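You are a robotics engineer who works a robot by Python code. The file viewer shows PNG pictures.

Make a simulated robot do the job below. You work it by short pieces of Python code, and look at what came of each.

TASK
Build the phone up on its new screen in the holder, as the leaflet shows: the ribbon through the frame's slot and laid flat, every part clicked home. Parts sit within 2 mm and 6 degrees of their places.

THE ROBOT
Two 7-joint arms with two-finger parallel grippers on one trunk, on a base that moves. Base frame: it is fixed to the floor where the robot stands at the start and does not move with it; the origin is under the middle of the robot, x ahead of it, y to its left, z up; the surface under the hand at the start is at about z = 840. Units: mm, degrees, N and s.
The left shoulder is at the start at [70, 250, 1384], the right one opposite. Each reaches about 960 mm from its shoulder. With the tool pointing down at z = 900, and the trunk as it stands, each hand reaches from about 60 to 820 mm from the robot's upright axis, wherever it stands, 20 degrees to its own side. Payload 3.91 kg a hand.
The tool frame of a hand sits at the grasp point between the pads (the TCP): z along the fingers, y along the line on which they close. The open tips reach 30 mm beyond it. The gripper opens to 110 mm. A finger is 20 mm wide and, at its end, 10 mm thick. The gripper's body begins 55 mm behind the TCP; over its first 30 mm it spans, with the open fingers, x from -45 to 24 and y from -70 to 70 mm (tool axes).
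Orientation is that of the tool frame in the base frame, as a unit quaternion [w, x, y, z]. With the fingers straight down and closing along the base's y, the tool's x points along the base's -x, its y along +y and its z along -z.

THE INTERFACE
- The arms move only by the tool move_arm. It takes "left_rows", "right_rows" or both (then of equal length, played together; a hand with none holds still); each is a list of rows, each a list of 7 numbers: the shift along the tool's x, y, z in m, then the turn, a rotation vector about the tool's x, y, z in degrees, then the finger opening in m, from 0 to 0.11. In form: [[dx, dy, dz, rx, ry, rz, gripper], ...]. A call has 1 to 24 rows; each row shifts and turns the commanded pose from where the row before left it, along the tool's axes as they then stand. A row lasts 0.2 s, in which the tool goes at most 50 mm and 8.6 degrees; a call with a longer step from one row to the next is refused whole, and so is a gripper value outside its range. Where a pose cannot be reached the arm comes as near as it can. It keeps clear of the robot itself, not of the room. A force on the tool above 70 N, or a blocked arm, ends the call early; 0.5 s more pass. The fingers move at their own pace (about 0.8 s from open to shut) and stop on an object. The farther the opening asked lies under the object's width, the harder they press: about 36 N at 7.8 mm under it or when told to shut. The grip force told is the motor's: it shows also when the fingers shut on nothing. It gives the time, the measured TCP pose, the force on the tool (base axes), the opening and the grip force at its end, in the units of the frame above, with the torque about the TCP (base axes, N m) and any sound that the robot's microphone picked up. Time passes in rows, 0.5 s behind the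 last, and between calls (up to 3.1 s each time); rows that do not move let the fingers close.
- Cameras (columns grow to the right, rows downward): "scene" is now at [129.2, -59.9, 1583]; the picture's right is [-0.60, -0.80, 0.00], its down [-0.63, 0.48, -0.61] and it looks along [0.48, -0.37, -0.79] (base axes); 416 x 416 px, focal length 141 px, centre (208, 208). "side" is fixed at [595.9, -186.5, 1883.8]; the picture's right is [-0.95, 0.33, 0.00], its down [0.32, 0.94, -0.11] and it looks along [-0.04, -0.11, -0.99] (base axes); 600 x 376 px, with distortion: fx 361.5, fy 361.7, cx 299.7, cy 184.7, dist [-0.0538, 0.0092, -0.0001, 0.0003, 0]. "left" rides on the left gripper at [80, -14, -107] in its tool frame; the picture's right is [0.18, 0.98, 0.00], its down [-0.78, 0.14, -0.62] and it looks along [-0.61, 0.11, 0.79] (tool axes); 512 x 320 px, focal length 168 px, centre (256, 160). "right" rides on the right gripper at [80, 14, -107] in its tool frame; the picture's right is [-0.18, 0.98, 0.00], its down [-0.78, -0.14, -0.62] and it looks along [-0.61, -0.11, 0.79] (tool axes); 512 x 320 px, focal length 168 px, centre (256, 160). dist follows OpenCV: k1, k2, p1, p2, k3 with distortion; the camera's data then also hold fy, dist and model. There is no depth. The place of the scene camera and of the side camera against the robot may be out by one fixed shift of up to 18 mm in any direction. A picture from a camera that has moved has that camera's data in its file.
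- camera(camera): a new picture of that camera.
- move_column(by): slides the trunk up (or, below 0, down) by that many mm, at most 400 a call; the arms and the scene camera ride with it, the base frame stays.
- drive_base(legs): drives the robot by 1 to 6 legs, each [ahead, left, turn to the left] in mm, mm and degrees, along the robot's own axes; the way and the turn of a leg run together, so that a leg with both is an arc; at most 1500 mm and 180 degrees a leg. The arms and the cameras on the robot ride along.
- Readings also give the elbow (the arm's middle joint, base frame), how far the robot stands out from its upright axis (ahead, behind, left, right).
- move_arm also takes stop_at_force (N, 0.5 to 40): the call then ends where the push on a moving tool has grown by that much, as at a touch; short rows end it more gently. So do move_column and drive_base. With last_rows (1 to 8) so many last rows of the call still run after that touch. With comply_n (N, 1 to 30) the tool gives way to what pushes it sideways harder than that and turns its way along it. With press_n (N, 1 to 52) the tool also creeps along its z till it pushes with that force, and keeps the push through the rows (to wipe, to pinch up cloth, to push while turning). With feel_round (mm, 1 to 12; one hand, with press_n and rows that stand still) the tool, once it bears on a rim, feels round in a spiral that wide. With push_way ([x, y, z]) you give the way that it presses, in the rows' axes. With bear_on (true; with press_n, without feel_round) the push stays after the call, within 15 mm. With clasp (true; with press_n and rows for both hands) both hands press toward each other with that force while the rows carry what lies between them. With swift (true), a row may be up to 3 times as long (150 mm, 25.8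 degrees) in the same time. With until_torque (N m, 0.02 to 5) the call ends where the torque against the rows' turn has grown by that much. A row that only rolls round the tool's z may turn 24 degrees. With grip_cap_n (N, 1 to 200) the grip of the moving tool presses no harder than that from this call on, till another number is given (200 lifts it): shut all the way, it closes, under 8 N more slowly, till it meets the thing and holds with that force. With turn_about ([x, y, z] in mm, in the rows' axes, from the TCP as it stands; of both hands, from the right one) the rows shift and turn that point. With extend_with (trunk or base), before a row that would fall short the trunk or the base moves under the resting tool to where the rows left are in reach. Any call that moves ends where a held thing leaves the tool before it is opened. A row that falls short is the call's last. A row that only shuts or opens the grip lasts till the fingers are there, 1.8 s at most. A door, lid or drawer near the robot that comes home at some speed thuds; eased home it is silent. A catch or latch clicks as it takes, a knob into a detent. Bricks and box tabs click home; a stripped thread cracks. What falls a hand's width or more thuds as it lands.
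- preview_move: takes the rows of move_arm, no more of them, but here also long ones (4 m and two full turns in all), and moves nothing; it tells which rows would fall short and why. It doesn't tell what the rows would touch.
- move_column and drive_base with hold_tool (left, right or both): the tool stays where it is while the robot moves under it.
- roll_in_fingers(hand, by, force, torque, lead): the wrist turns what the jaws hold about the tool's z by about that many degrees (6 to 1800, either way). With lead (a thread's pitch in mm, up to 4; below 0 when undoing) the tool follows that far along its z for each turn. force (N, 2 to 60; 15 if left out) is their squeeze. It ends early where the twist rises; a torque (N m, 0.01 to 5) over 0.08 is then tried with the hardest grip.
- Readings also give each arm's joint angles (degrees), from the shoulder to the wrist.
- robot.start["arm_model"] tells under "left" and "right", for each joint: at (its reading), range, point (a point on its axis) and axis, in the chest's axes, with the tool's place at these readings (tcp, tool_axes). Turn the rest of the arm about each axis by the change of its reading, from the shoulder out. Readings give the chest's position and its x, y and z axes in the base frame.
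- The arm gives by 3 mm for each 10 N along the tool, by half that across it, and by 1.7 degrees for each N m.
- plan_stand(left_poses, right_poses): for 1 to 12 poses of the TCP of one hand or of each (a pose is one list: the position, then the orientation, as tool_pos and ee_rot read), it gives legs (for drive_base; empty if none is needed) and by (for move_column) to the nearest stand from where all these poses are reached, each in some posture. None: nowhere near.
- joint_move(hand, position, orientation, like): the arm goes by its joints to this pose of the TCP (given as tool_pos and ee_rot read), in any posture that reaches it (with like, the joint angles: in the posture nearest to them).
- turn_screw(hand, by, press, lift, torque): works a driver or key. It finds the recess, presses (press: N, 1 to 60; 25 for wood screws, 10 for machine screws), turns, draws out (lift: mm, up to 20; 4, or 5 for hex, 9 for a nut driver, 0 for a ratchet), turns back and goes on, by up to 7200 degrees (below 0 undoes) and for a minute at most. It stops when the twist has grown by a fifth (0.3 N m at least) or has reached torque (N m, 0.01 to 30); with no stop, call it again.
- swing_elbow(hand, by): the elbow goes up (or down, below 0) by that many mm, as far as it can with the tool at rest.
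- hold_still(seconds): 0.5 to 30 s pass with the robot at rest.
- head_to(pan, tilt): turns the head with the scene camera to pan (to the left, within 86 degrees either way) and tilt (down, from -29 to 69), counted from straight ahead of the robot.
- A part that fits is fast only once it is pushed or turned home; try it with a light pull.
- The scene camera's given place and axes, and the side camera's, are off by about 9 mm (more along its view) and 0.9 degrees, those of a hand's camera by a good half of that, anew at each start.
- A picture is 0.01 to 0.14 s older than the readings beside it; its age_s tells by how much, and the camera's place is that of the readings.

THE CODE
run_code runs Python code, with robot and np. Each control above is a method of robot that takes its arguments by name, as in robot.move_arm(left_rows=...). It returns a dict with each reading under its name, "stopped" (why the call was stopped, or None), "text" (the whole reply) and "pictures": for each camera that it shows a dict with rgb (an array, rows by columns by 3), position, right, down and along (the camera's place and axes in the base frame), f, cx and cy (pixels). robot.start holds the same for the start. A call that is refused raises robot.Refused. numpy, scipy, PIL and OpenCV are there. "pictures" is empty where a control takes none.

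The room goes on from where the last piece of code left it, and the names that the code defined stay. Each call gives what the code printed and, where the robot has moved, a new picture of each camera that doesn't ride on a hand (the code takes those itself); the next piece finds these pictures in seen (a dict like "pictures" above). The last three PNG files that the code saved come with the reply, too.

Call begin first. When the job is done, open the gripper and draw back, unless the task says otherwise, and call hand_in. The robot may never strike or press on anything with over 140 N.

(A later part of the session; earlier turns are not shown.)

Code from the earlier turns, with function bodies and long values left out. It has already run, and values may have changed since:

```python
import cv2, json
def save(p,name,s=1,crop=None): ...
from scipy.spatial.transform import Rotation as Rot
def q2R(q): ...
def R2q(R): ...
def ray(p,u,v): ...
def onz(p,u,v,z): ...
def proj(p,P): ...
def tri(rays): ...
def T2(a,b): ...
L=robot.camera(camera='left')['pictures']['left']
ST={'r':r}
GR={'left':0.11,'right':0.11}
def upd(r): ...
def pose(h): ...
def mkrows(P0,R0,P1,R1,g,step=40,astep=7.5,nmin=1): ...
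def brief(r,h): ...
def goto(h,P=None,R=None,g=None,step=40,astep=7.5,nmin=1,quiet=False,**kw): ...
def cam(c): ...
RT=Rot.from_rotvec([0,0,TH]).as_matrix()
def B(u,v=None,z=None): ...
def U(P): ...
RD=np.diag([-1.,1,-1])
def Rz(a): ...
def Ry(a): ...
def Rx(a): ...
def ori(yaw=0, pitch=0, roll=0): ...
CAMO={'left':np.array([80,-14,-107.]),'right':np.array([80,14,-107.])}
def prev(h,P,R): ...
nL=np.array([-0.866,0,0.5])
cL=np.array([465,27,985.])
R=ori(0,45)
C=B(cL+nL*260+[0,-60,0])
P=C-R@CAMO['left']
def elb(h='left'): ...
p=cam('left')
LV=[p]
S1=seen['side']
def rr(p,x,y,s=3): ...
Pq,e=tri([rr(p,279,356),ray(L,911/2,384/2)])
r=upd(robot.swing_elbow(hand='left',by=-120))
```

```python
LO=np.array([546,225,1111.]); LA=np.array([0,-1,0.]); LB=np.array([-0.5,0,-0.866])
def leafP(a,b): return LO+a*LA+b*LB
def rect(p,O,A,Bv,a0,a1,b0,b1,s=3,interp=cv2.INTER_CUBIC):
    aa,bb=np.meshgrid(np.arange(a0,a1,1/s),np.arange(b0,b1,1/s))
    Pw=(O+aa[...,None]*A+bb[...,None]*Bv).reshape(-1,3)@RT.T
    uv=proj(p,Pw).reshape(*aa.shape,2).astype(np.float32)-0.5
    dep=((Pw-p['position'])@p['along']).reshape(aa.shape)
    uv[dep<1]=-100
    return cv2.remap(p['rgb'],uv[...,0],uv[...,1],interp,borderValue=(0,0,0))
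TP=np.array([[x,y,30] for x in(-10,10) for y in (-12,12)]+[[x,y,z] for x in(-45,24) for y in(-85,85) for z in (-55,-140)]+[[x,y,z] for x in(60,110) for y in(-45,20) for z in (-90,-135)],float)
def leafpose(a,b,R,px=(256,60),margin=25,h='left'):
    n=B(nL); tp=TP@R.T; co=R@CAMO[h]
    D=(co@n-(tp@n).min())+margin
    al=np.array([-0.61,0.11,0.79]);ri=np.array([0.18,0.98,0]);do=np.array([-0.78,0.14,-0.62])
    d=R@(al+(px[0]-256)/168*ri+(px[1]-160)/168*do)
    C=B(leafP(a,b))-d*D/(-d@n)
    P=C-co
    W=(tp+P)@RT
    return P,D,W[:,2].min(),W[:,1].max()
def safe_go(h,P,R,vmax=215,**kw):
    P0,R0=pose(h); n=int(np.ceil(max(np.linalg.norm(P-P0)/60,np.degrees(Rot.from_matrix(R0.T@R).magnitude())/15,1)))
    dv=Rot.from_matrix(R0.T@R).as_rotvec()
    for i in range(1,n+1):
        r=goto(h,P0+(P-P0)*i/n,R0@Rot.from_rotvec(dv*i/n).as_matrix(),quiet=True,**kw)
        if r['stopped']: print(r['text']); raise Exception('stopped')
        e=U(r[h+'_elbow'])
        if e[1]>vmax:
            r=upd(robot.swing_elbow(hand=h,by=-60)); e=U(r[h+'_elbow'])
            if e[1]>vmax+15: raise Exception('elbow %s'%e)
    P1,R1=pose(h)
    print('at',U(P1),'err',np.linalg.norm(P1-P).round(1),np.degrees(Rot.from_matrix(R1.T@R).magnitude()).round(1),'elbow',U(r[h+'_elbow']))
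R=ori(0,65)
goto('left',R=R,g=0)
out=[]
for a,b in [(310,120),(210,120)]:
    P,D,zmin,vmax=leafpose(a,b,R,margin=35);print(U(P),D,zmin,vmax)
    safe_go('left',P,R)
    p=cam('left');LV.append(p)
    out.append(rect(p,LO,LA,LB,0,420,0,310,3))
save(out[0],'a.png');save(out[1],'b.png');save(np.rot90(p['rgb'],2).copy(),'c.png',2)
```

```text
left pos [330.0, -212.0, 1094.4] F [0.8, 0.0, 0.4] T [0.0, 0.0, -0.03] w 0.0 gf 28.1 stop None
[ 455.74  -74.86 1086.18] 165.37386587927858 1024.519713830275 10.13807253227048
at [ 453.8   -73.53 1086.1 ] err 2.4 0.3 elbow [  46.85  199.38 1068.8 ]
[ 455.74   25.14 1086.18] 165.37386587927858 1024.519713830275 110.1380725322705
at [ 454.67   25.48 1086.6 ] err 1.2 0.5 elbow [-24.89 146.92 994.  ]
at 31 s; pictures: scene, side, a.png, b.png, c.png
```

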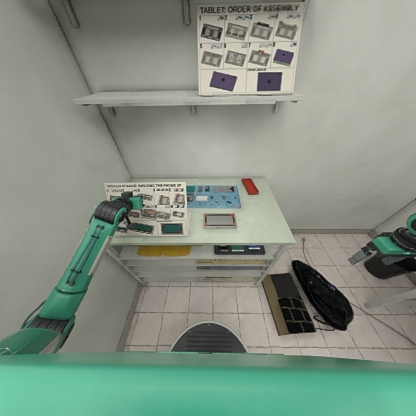

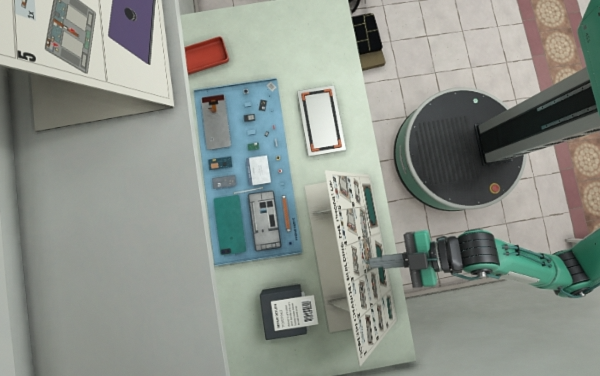

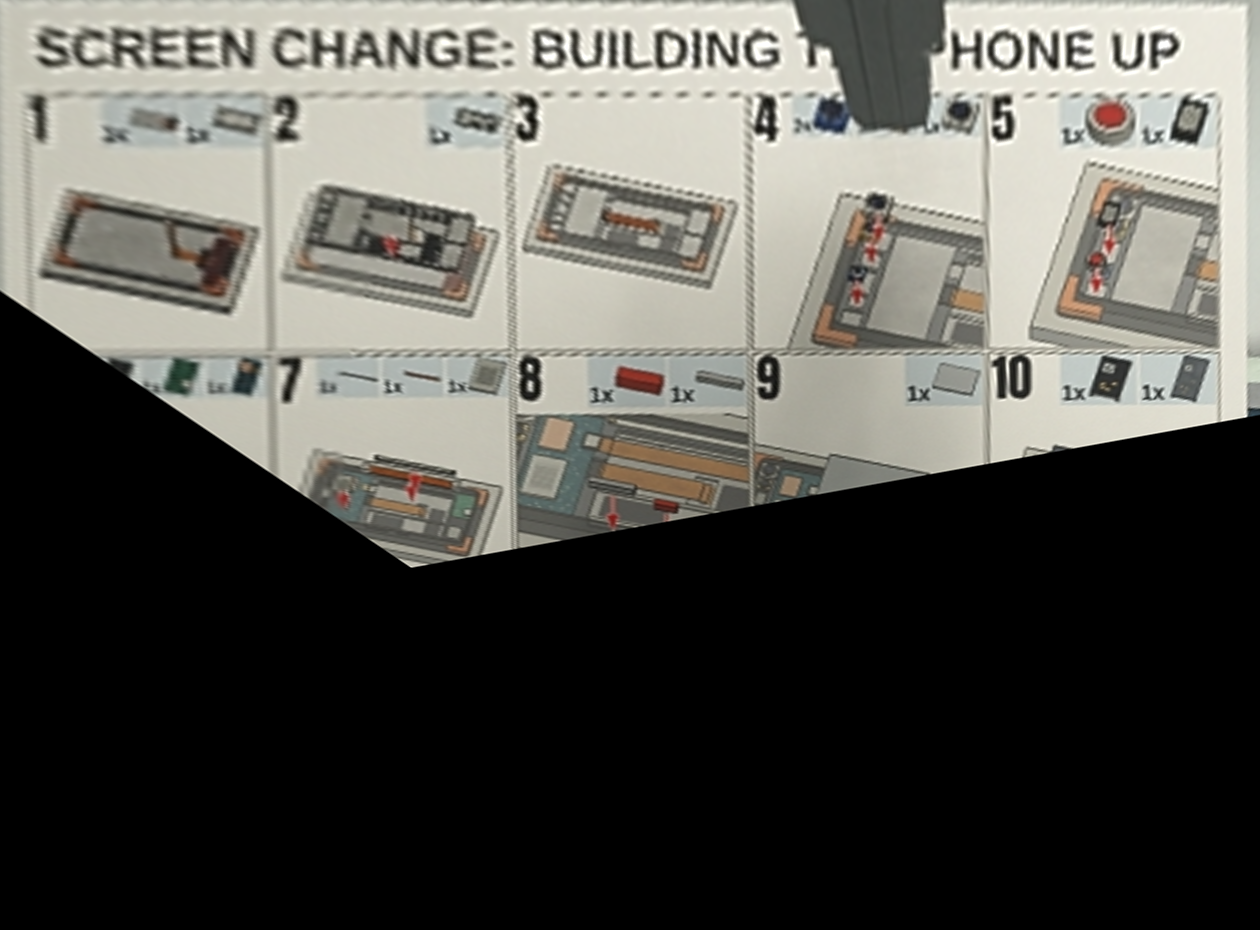

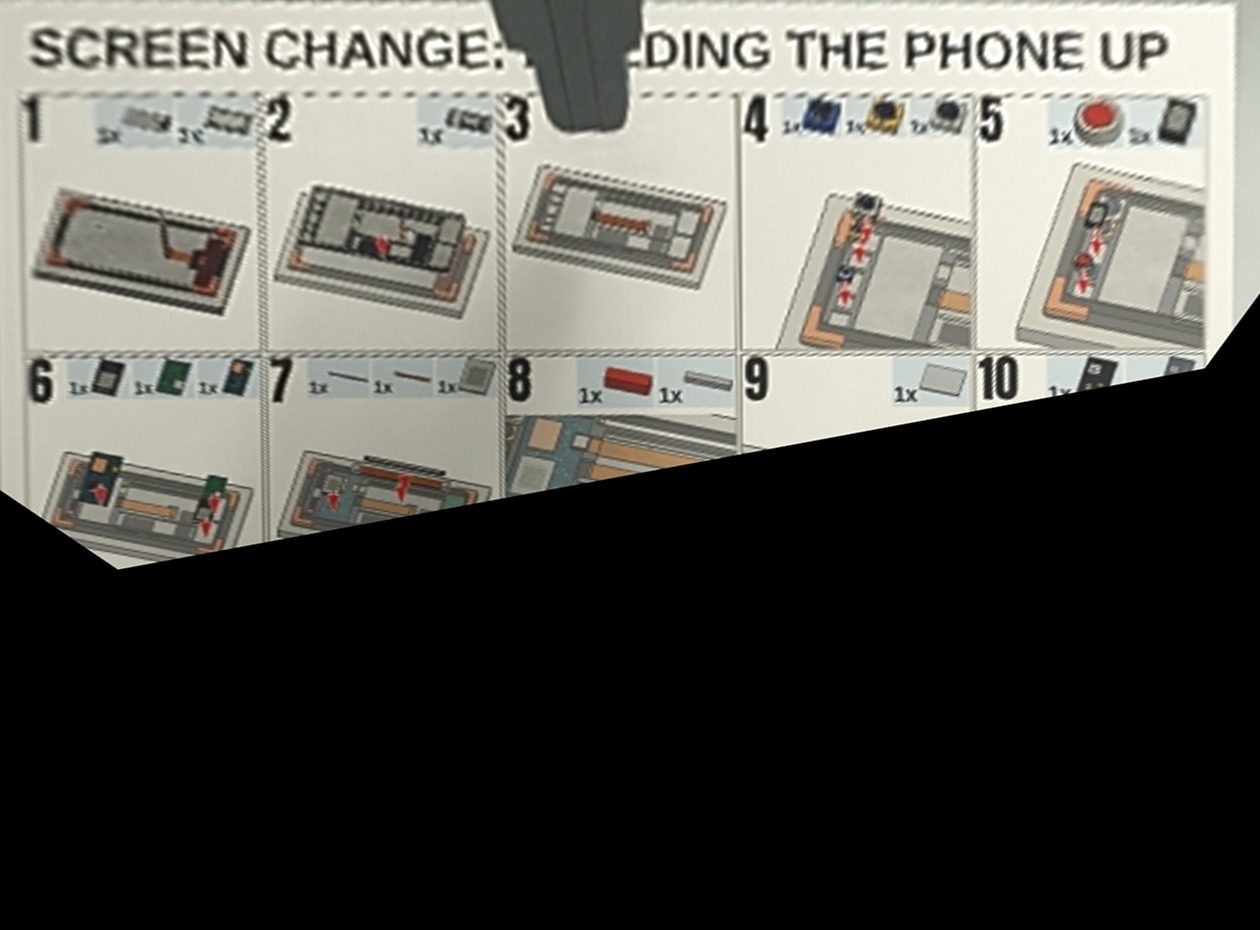

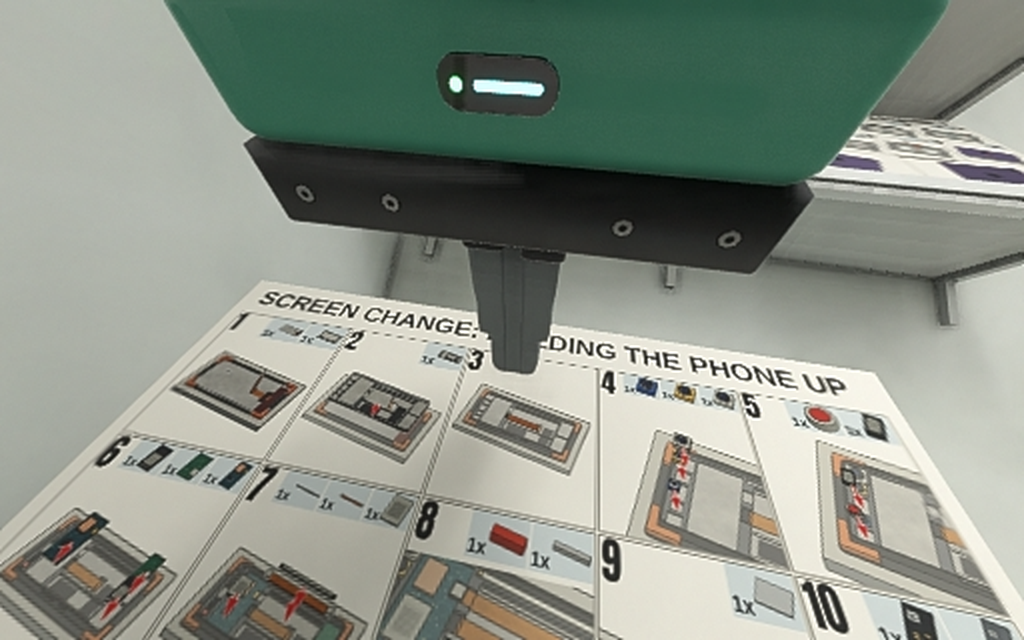

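```python
AL={'left':np.array([-0.6042,0.1125,0.7888]),'right':np.array([-0.6055,-0.1077,0.7885])}
def fakecam(h,P,R):
    p0=REFC[h]
    return dict(position=P+R@p0['o'],right=R@p0['r'],down=R@p0['d'],along=R@p0['a'],f=167.8,cx=256.,cy=160.)
REFC={}
for h in ('left','right'):
    upd(robot.hold_still(seconds=0.5)); p=cam(h);P,R=pose(h)
    REFC[h]=dict(o=R.T@(p['position']-P),r=R.T@p['right'],d=R.T@p['down'],a=R.T@p['along']);print(REFC[h])
def patchq(R,margin=20,w=70,hh=55):
    n=B(nL); tp=TP@R.T; P=B(leafP(200,150))+n*(margin-(tp@n).min())
    c=fakecam('left',P,R)
    aa,bb=np.meshgrid(np.arange(0,400,5.),np.arange(0,300,5.))
    Pw=(LO+aa[...,None]*LA+bb[...,None]*LB).reshape(-1,3)@RT.T
    uv=proj(c,Pw).reshape(*aa.shape,2); dep=((Pw-c['position'])@c['along']).reshape(aa.shape)
    J=np.stack([np.gradient(uv,5,axis=1),np.gradient(uv,5,axis=0)],-1)
    sv=np.linalg.svd(J,compute_uv=False)[...,1]
    ok=(dep>5)&(uv[...,0]>2)&(uv[...,0]<510)&(uv[...,1]>2)&(uv[...,1]<175)&~((abs(uv[...,0]-256)<30)&(uv[...,1]>125))
    q=np.where(ok,1/sv,50)
    from scipy.ndimage import uniform_filter
    qq=uniform_filter(q,(hh//5,w//5),mode='constant',cval=50)
    i=np.unravel_index(qq.argmin(),qq.shape)
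    return qq[i],P-B(leafP(aa[i],bb[i])),uv[i]
res=[]
for yaw in range(-60,61,10):
  for pitch in range(50,111,10):
    for roll in (-30,0,30):
        R=RT@Rz(yaw)@Ry(-pitch)@RD@Rz(roll)
        q,off,uv=patchq(R);res.append((q,yaw,pitch,roll,U(off),uv))
res.sort(key=lambda x:x[0])
for x in res[:25]:print(x)
```

```text
{'o': array([  79.79,  -13.01, -107.29]), 'r': array([0.18, 0.98, 0.  ]), 'd': array([-0.78,  0.14, -0.62]), 'a': array([-0.61,  0.11,  0.79])}
{'o': array([  79.78,   15.58, -107.2 ]), 'r': array([-0.18,  0.98, -0.  ]), 'd': array([-0.78, -0.14, -0.62]), 'a': array([-0.61, -0.11,  0.79])}
(np.float64(0.5703523959575344), 50, 80, 30, array([-14.16,  40.  ,  77.46]), array([138.4 ,  71.46]))
(np.float64(0.5777585788714715), -60, 50, 0, array([-36.1 , -75.  ,  38.16]), array([389.38, 105.07]))
(np.float64(0.5802863163202702), -60, 70, 0, array([-34.19, -55.  ,  60.15]), array([375.91,  86.02]))
(np.float64(0.582455858135112), -30, 100, -30, array([ -9.18, -20.  ,  86.13]), array([386.69, 101.19]))
(np.float64(0.5837605113298393), -40, 80, 0, array([-20.6 , -50.  ,  69.63]), array([367.59,  73.85]))
(np.float64(0.5841417355993739), 50, 70, 30, array([-16.05,  55.  ,  72.78]), array([126.44,  79.29]))
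(np.float64(0.5847702104693229), -60, 60, 0, array([-34.76, -65.  ,  48.94]), array([380.21,  97.66]))
(np.float64(0.584944577471493), 40, 80, 30, array([-13.94,  45.  ,  77.33]), array([132.75,  76.23]))
(np.float64(0.5862103465370867), -50, 90, 0, array([-25.03, -35.  ,  72.19]), array([357.82,  71.2 ]))
(np.float64(0.5867103324306454), -50, 80, 0, array([-19.14, -40.  ,  68.78]), array([350.29,  71.59]))
(np.float64(0.5879693646008197), -50, 60, 0, array([-27.07, -70.  ,  56.04]), array([384.33,  87.18]))
(np.float64(0.5891987907592711), -30, 110, -30, array([-22.31, -15.  ,  87.93]), array([395.2 , 102.02]))
(np.float64(0.5894716198945057), -40, 90, -30, array([ -8.5 , -25.  ,  85.74]), array([383.15,  98.16]))
(np.float64(0.5961755588096551), 40, 90, 30, array([-16.  ,  40.  ,  72.75]), array([136.15,  90.82]))
(np.float64(0.5964513573835334), -50, 70, 0, array([-24.67, -55.  ,  60.43]), array([366.2 ,  85.35]))
(np.float64(0.5980362592259871), -40, 100, -30, array([-20.84, -20.  ,  87.09]), array([390.1 , 103.54]))
(np.float64(0.5980855840623011), 40, 70, 30, array([-12.32,  55.  ,  82.17]), array([123.22,  65.34]))
(np.float64(0.5992915061423341), -40, 110, -30, array([-33.66, -10.  ,  88.71]), array([397.38,  99.28]))
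(np.float64(0.5995153060682121), -40, 90, 0, array([-19.67, -40.  ,  69.09]), array([357.36,  78.19]))
(np.float64(0.6026171680862762), -30, 90, -30, array([ -7.67, -25.  ,  91.03]), array([389.22,  89.97]))
(np.float64(0.6037697922847693), -50, 50, 0, array([-28.86, -80.  ,  51.3 ]), array([392.46,  87.77]))
(np.float64(0.6037940398668152), 50, 90, 30, array([-26.1 ,  30.  ,  78.58]), array([137.99,  75.5 ]))
(np.float64(0.6065263505399787), 60, 60, 30, array([-28.14,  65.  ,  68.21]), array([115.54,  82.45]))
(np.float64(0.6078884870726097), -60, 90, 0, array([-39.79, -30.  ,  74.94]), array([369.9 ,  66.71]))
(np.float64(0.6094581235516918), -40, 70, 0, array([-20.85, -55.  ,  69.77]), array([365.99,  70.35]))
at 32 s; pictures: scene, side
```

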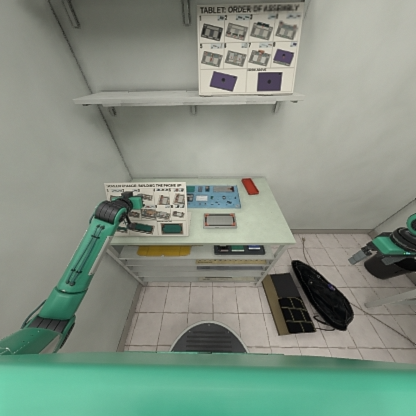

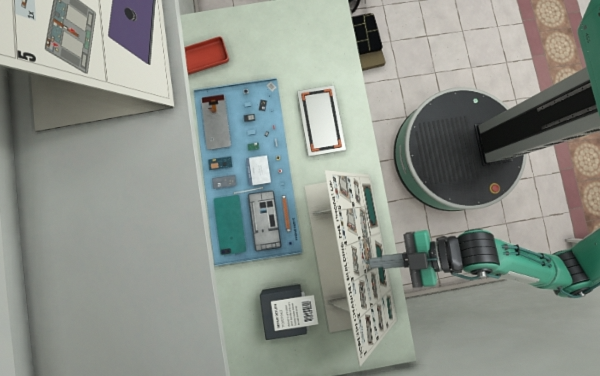

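```python
RL=RT@Rz(40)@Ry(-80)@RD@Rz(30); offL=np.array([-14,45,77.])
P,R=pose('left')
safe_go('left',P+B(nL)*30,RL)
SC=[]
def scan(pts):
    for a,b in pts:
        safe_go('left',B(leafP(a,b)+offL),RL)
        p=cam('left'); p['ab']=(a,b); SC.append(p)
scan([(209,85)])
LO2=LO-4*nL
save(rect(SC[-1],LO2,LA,LB,140,280,25,135,9),'a.png')
save(np.rot90(SC[-1]['rgb'],2).copy(),'c.png',2)
```

```text
at [ 429.28   25.86 1102.9 ] err 1.4 0.5 elbow [ -0.9   76.21 967.8 ]
at [ 490.3    60.97 1114.2 ] err 0.8 0.4 elbow [ 40.69  77.31 987.2 ]
at 37 s; pictures: scene, side, a.png, c.png
```

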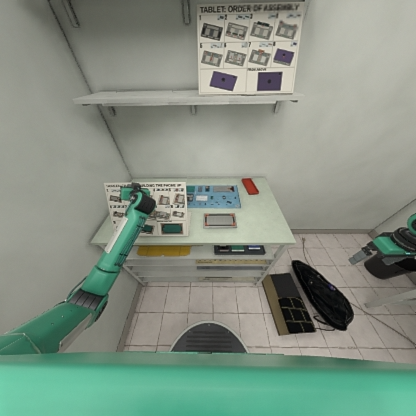

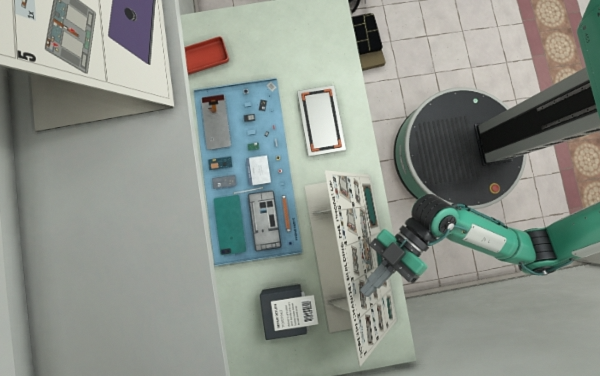

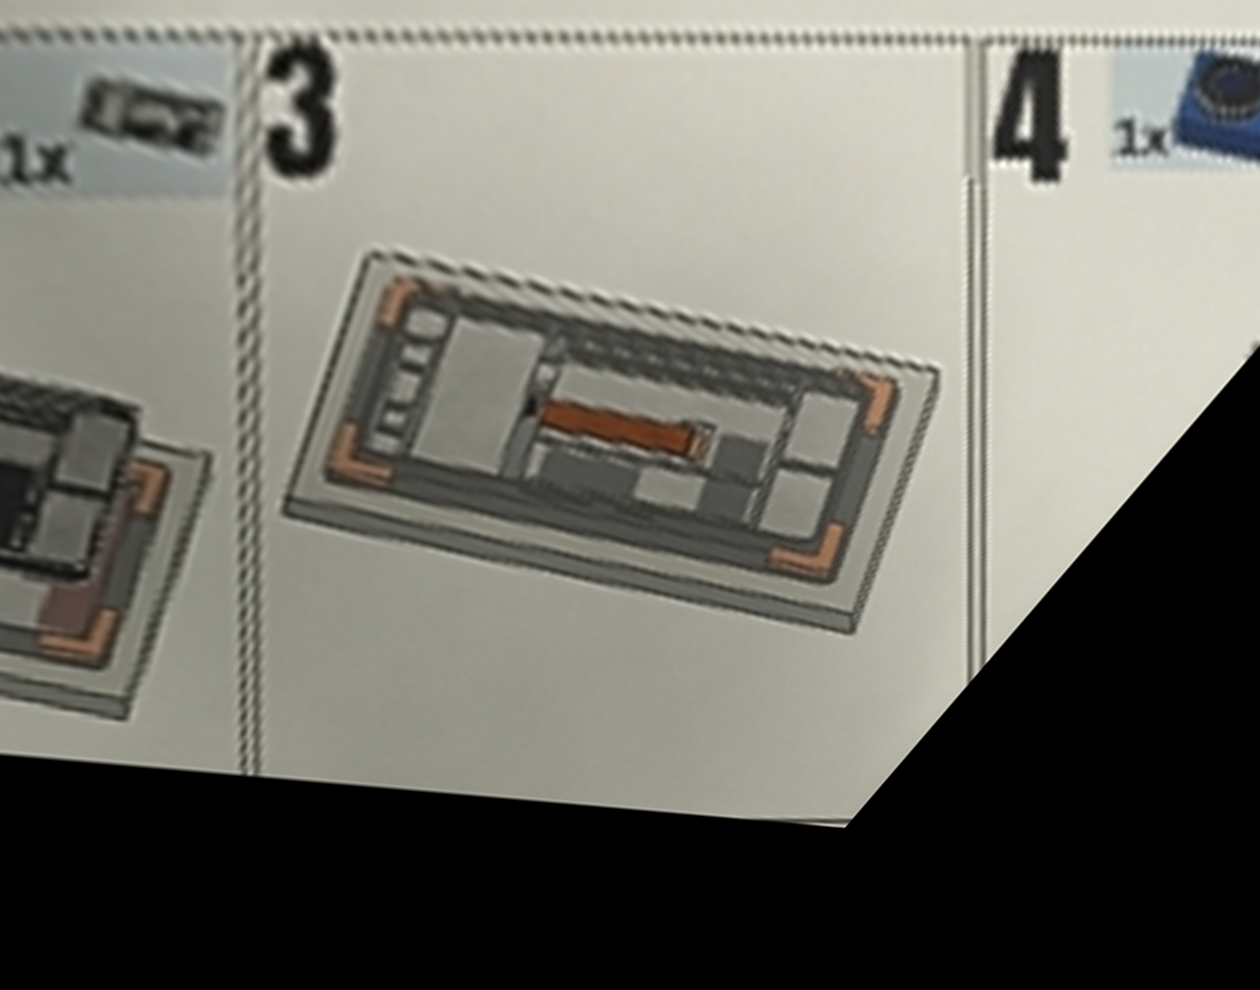

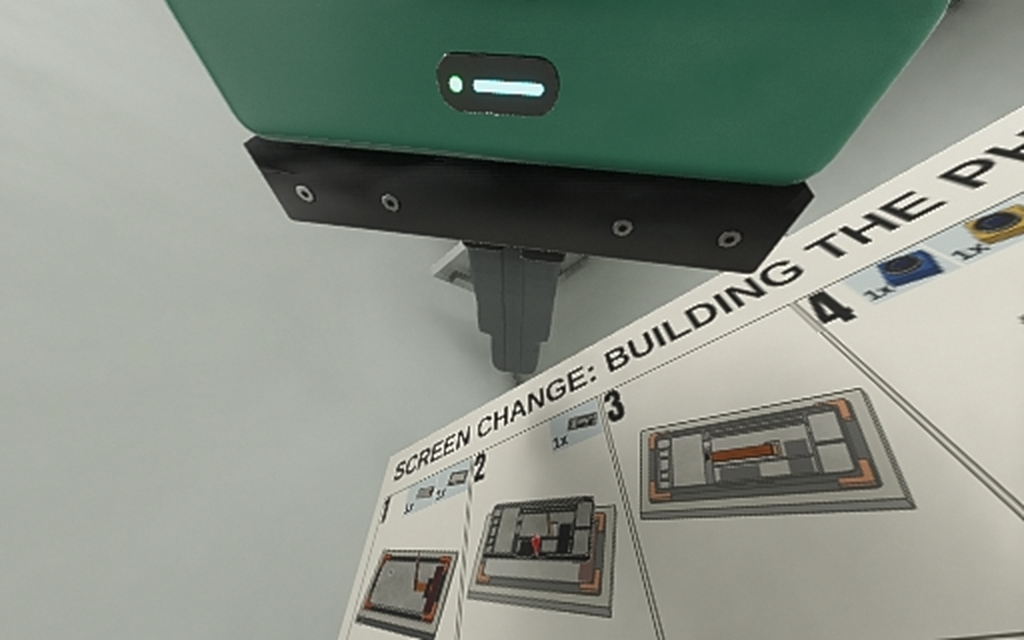

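```python
scan([(150,75),(110,75),(70,75),(30,75)])
save(rect(SC[-1],LO2,LA,LB,5,95,28,118,12),'a.png')
save(rect(SC[-3],LO2,LA,LB,85,175,28,118,12),'b.png')
scan([(190,75),(230,80),(270,85),(310,85),(350,85)])
save(rect(SC[-3],LO2,LA,LB,245,335,28,122,12),'c.png')
```

```text
at [ 493.18  120.59 1123.4 ] err 1.5 0.1 elbow [  34.72  121.05 1002.7 ]
at [ 496.11  159.68 1123.1 ] err 1.6 0.1 elbow [  25.38  137.43 1008.5 ]
at [ 493.49  200.69 1123.9 ] err 1.5 0.5 elbow [  13.7   160.38 1019.  ]
at [ 493.91  240.13 1122.  ] err 1.2 0.4 elbow [   8.07  174.29 1025.9 ]
at [ 494.47   80.15 1122.6 ] err 0.5 0.3 elbow [ 41.11  92.64 994.7 ]
at [ 491.02   39.54 1116.9 ] err 2.1 0.3 elbow [ 47.28  67.55 987.1 ]
at [ 490.37   -0.34 1115.4 ] err 1.4 0.4 elbow [ 56.12  45.08 981.6 ]
at [ 490.06  -39.25 1115.3 ] err 1.3 0.5 elbow [ 66.12  15.31 976.4 ]
at [ 488.82  -80.87 1114.1 ] err 1.1 0.3 elbow [ 73.02  -9.86 980.7 ]
at 48 s; pictures: scene, side, a.png, b.png, c.png
```

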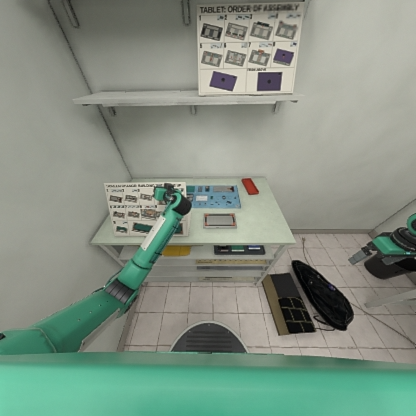

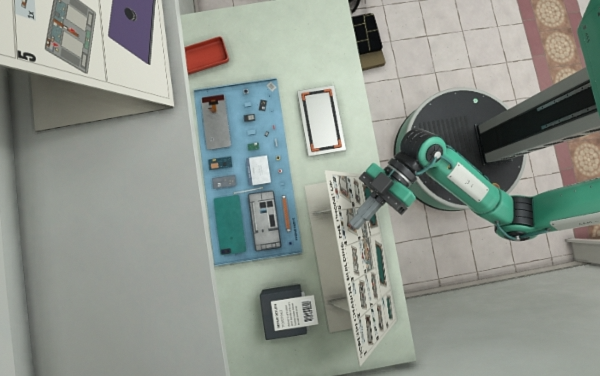

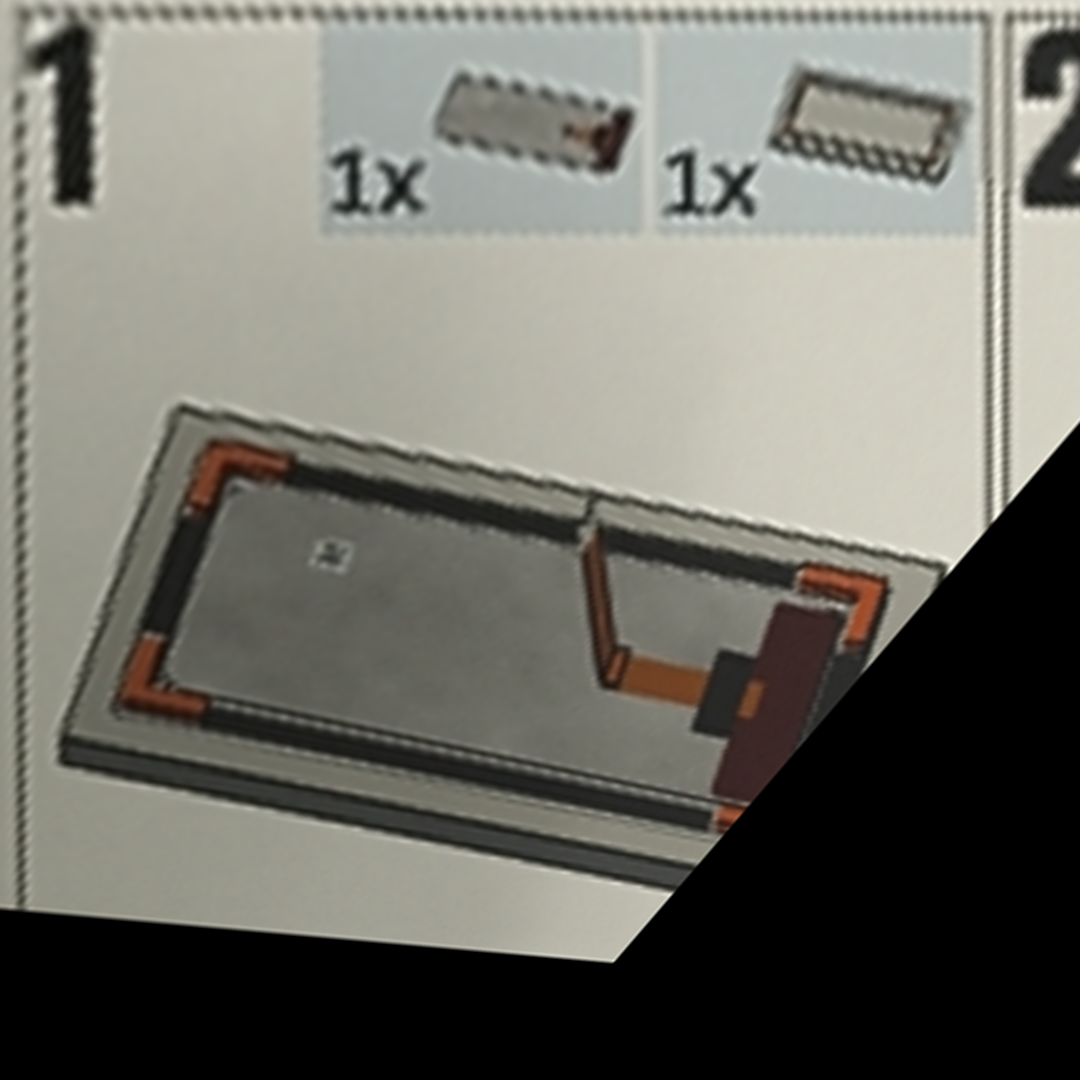

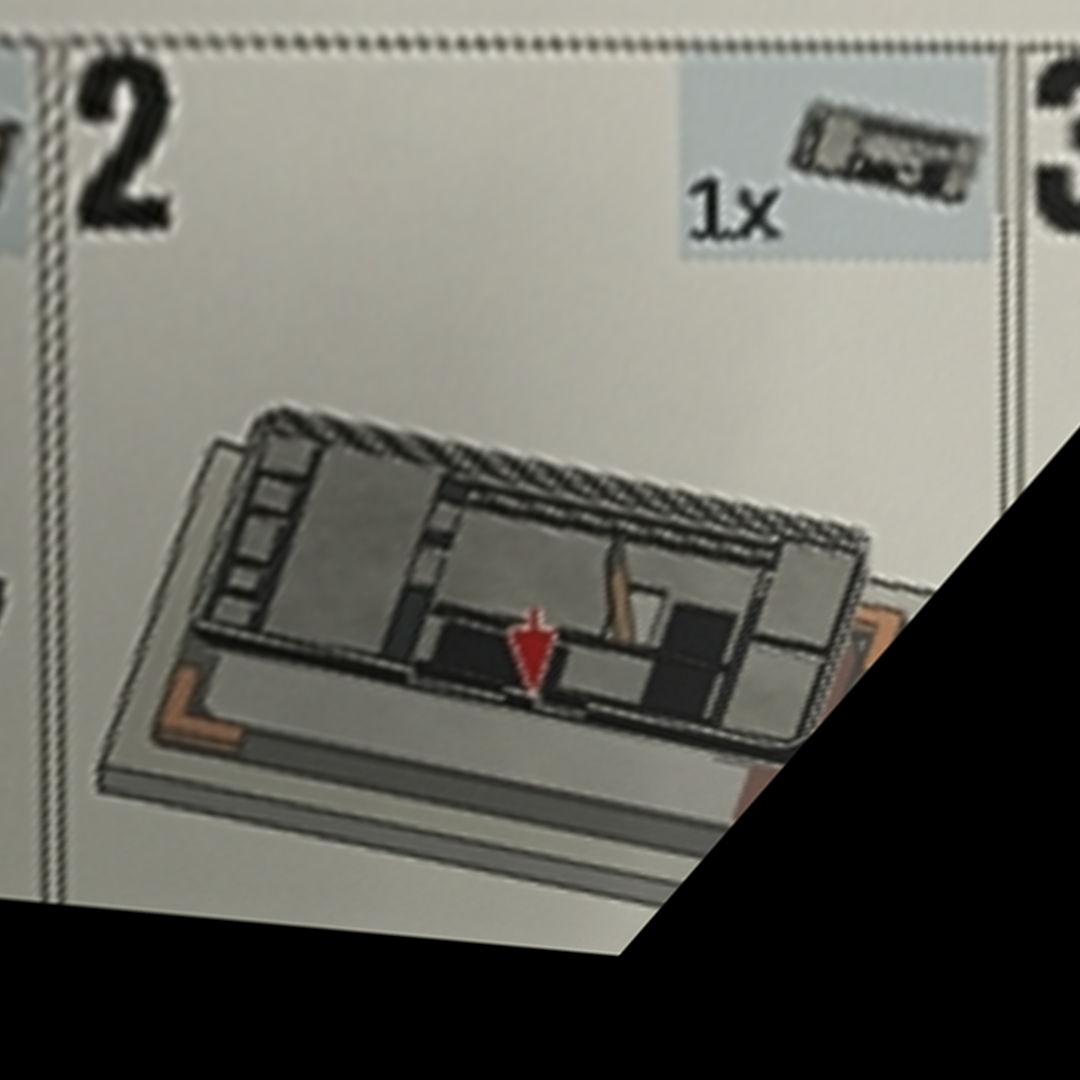

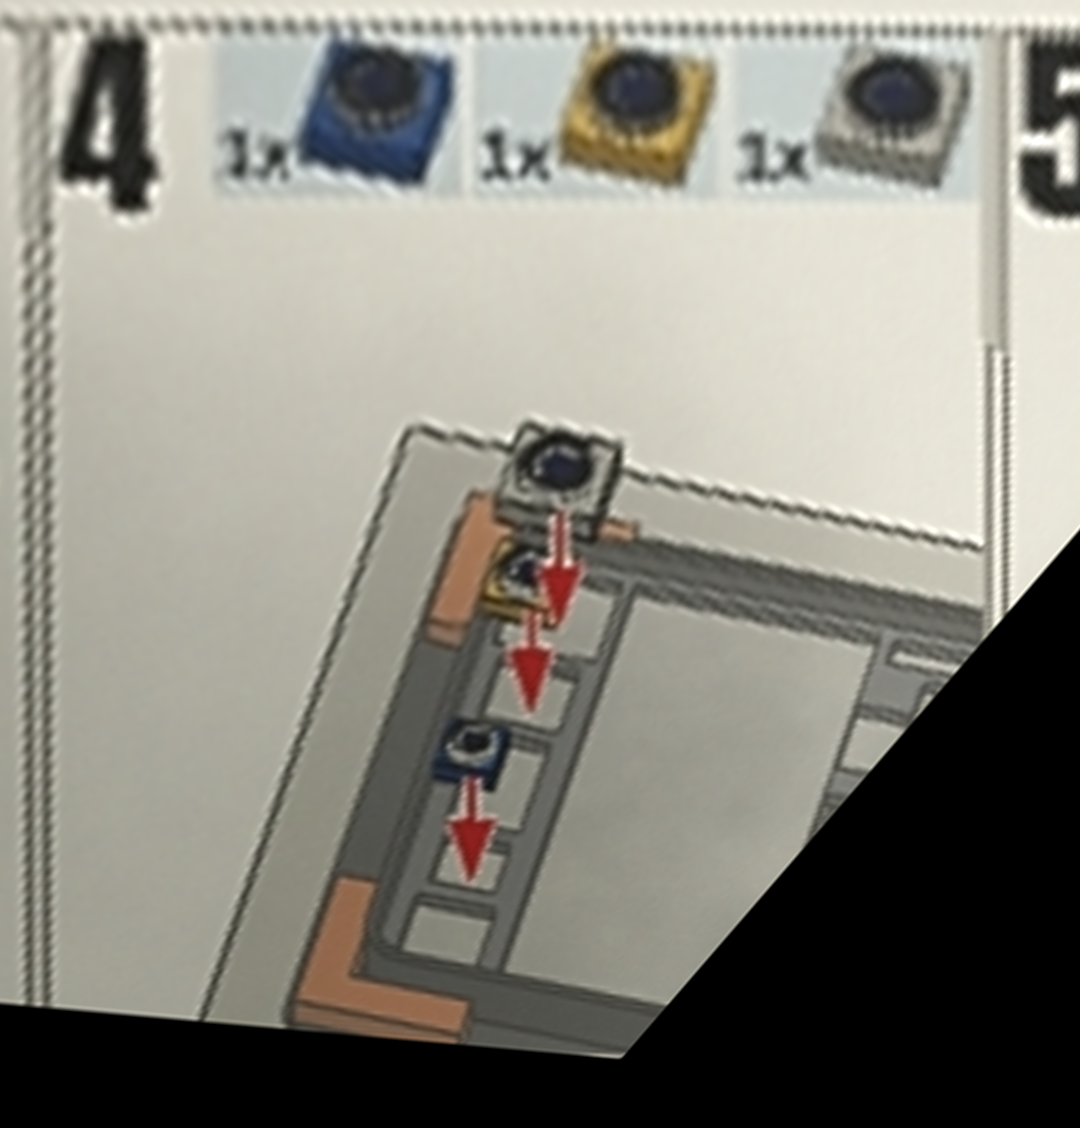

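```python
save(rect(SC[-1],LO2,LA,LB,325,415,28,122,12),'a.png')
scan([(350,130),(350,165),(310,165),(270,165),(230,160),(190,160),(150,160),(110,160),(70,160),(30,160)])
save(rect(SC[-1],LO2,LA,LB,5,95,115,209,12),'b.png')
save(rect(SC[-3],LO2,LA,LB,85,175,115,209,12),'c.png')
```

```text
at [ 466.58  -79.91 1074.9 ] err 0.7 0.4 elbow [ 44.69  -0.77 966.8 ]
at [ 449.14  -80.19 1046.3 ] err 1.3 0.4 elbow [ 16.35   3.95 955.4 ]
at [ 450.17  -39.12 1043.8 ] err 1.7 0.3 elbow [ 10.1   32.18 956.  ]
at [ 449.24    0.98 1044.5 ] err 1.2 0.2 elbow [ -0.11  59.88 961.4 ]
at [ 450.83   39.62 1048.1 ] err 1.8 0.2 elbow [ -5.02  84.7  969.1 ]
at [ 452.76   79.13 1050.9 ] err 1.9 0.5 elbow [-16.54 109.52 977.1 ]
at [ 452.68  119.09 1049.8 ] err 1.2 0.3 elbow [-25.22 133.34 983.3 ]
at [ 451.93  161.56 1048.5 ] err 1.8 0.4 elbow [-34.83 155.56 999.6 ]
at [ 452.39  200.19 1050.1 ] err 0.8 0.2 elbow [ -44.55  175.62 1008.7 ]
at [ 450.73  239.35 1050.2 ] err 1.6 0.5 elbow [ -51.52  193.45 1021.3 ]
at 59 s; pictures: scene, side, a.png, b.png, c.png
```

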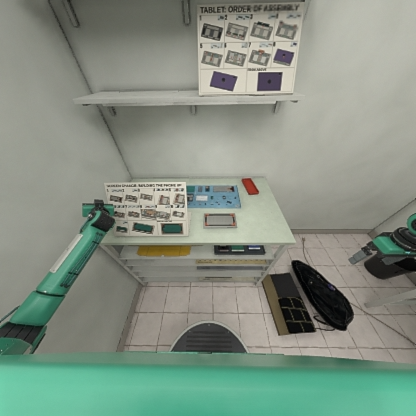

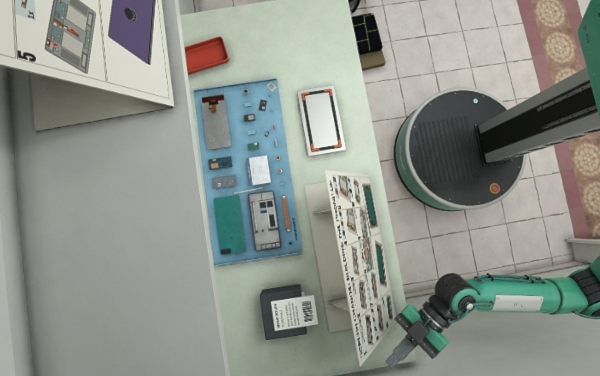

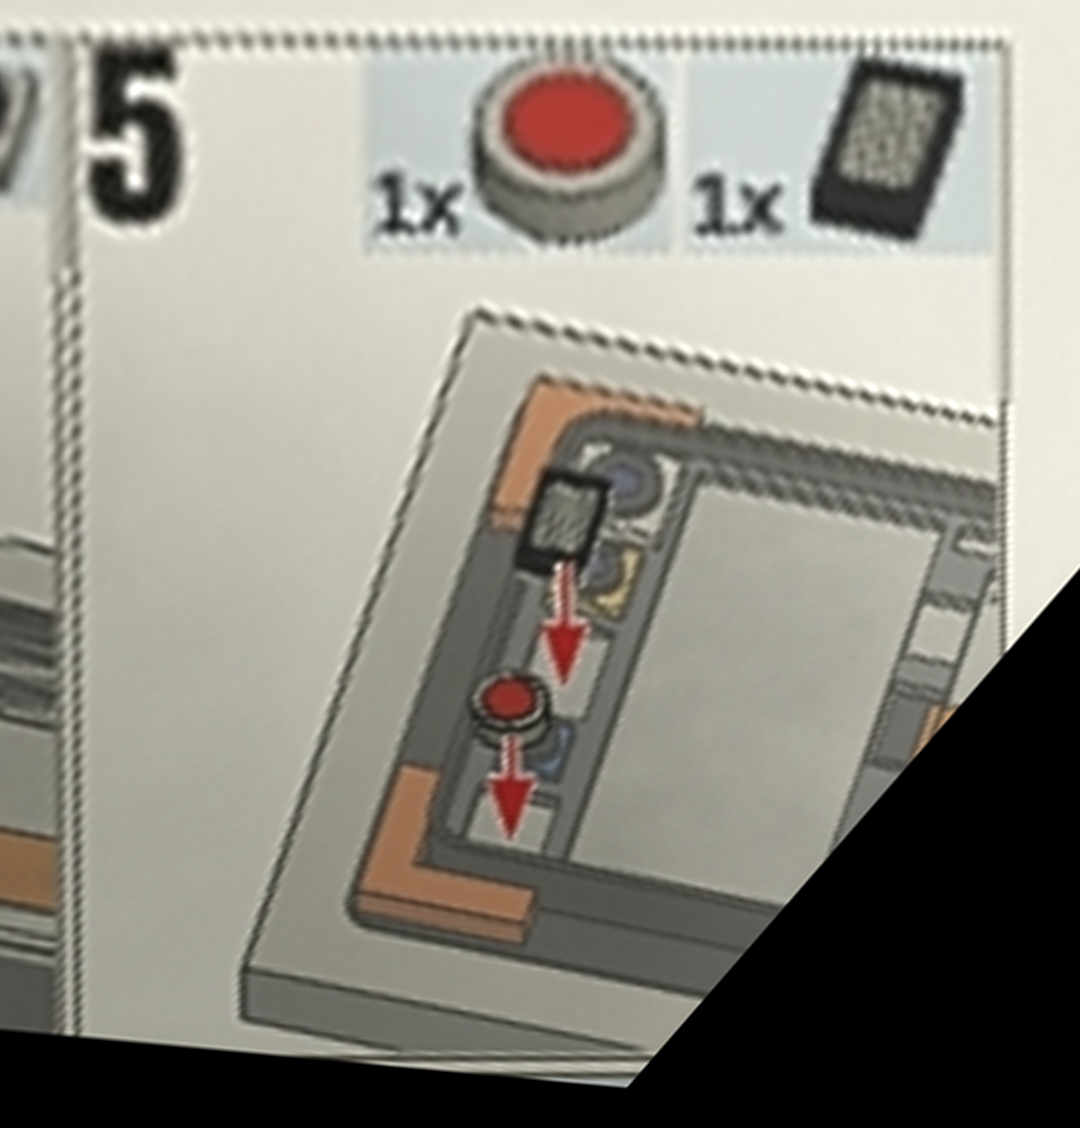

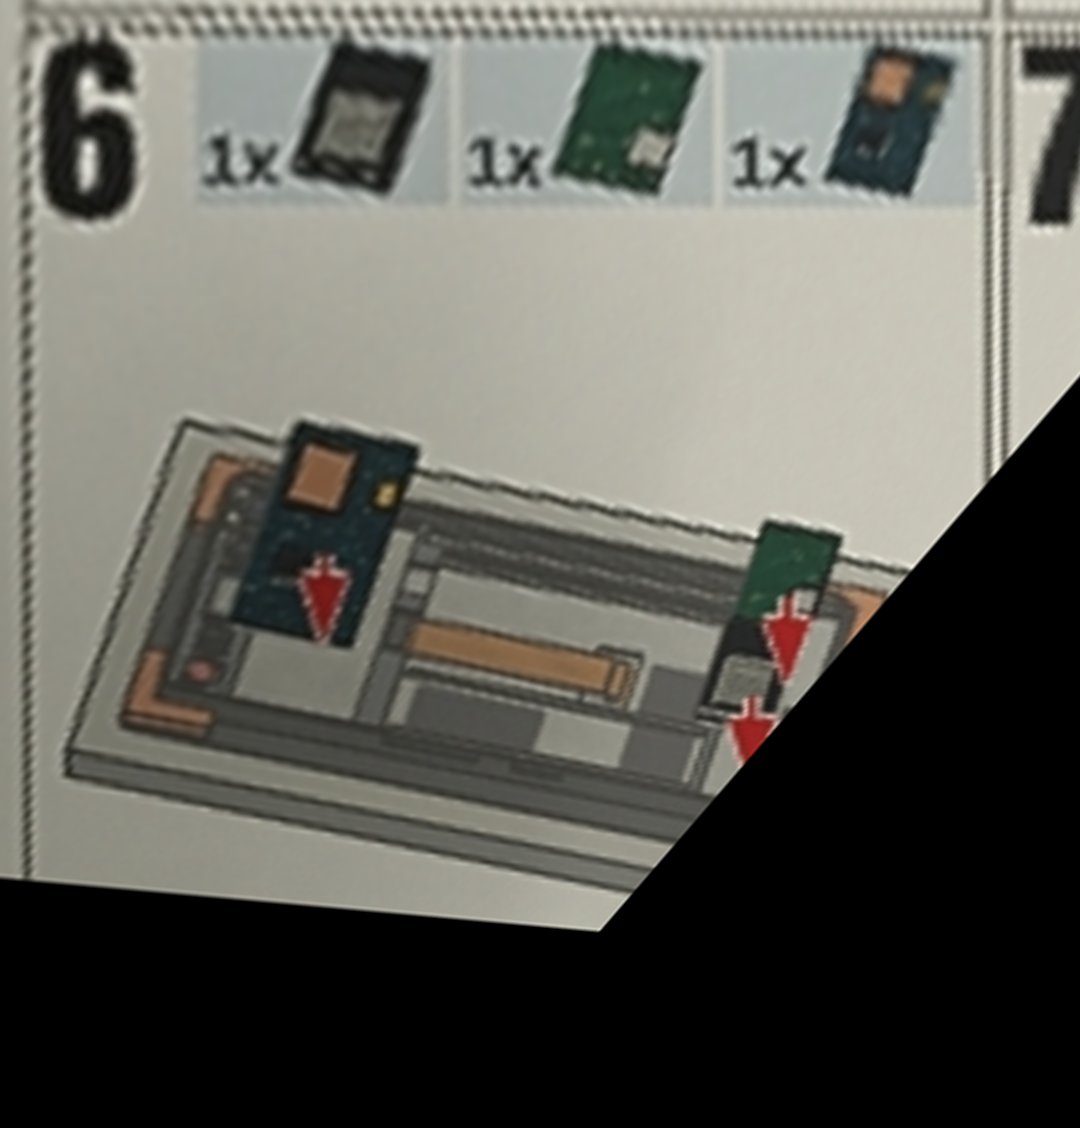

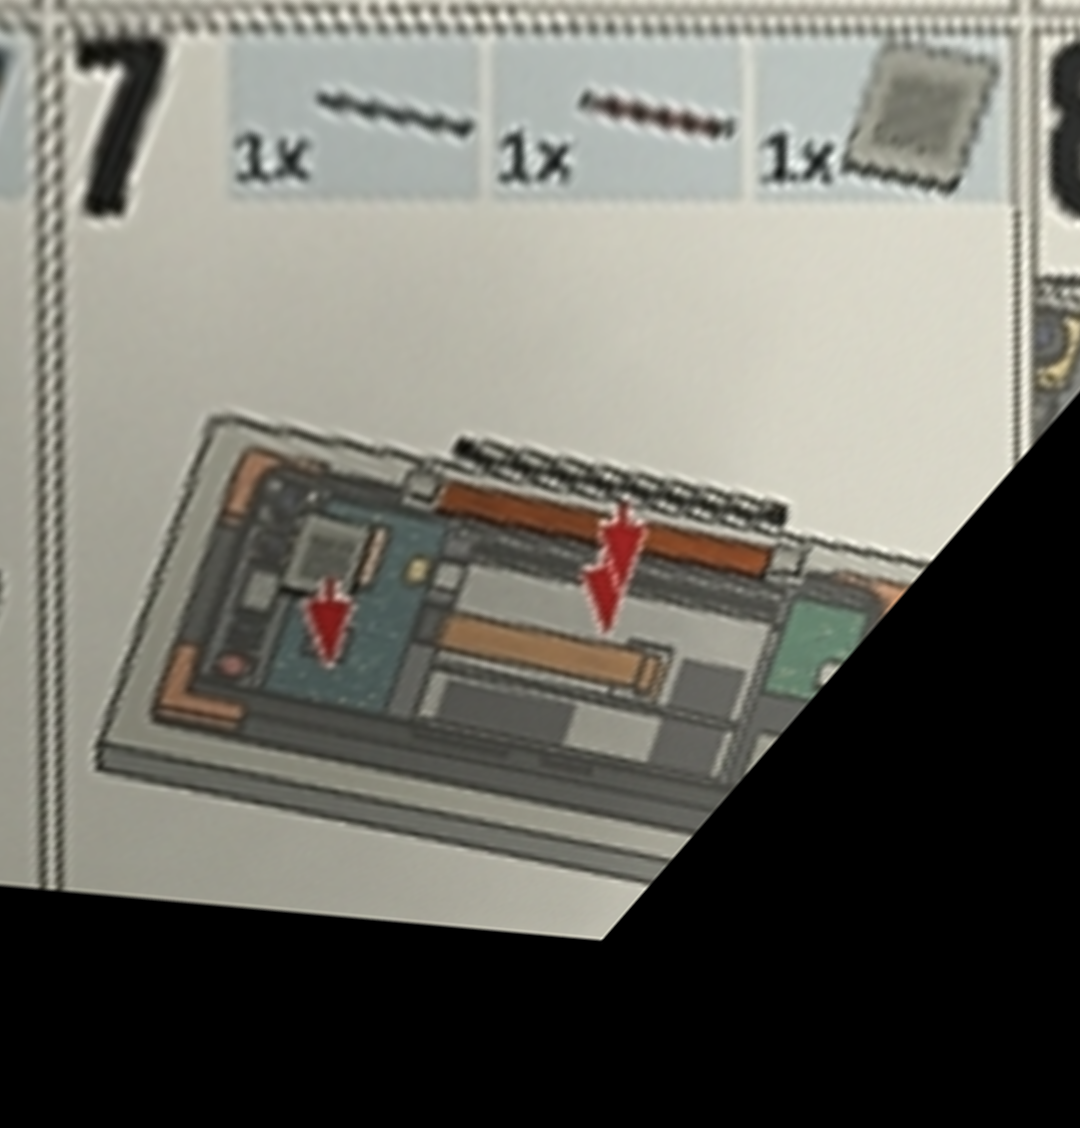

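```python
save(rect(SC[-5],LO2,LA,LB,165,255,115,209,12),'a.png')
save(rect(SC[-7],LO2,LA,LB,245,335,115,209,12),'b.png')
save(rect(SC[-9],LO2,LA,LB,325,415,115,209,12),'c.png')
```

```text
at 59 s; pictures: a.png, b.png, c.png
```

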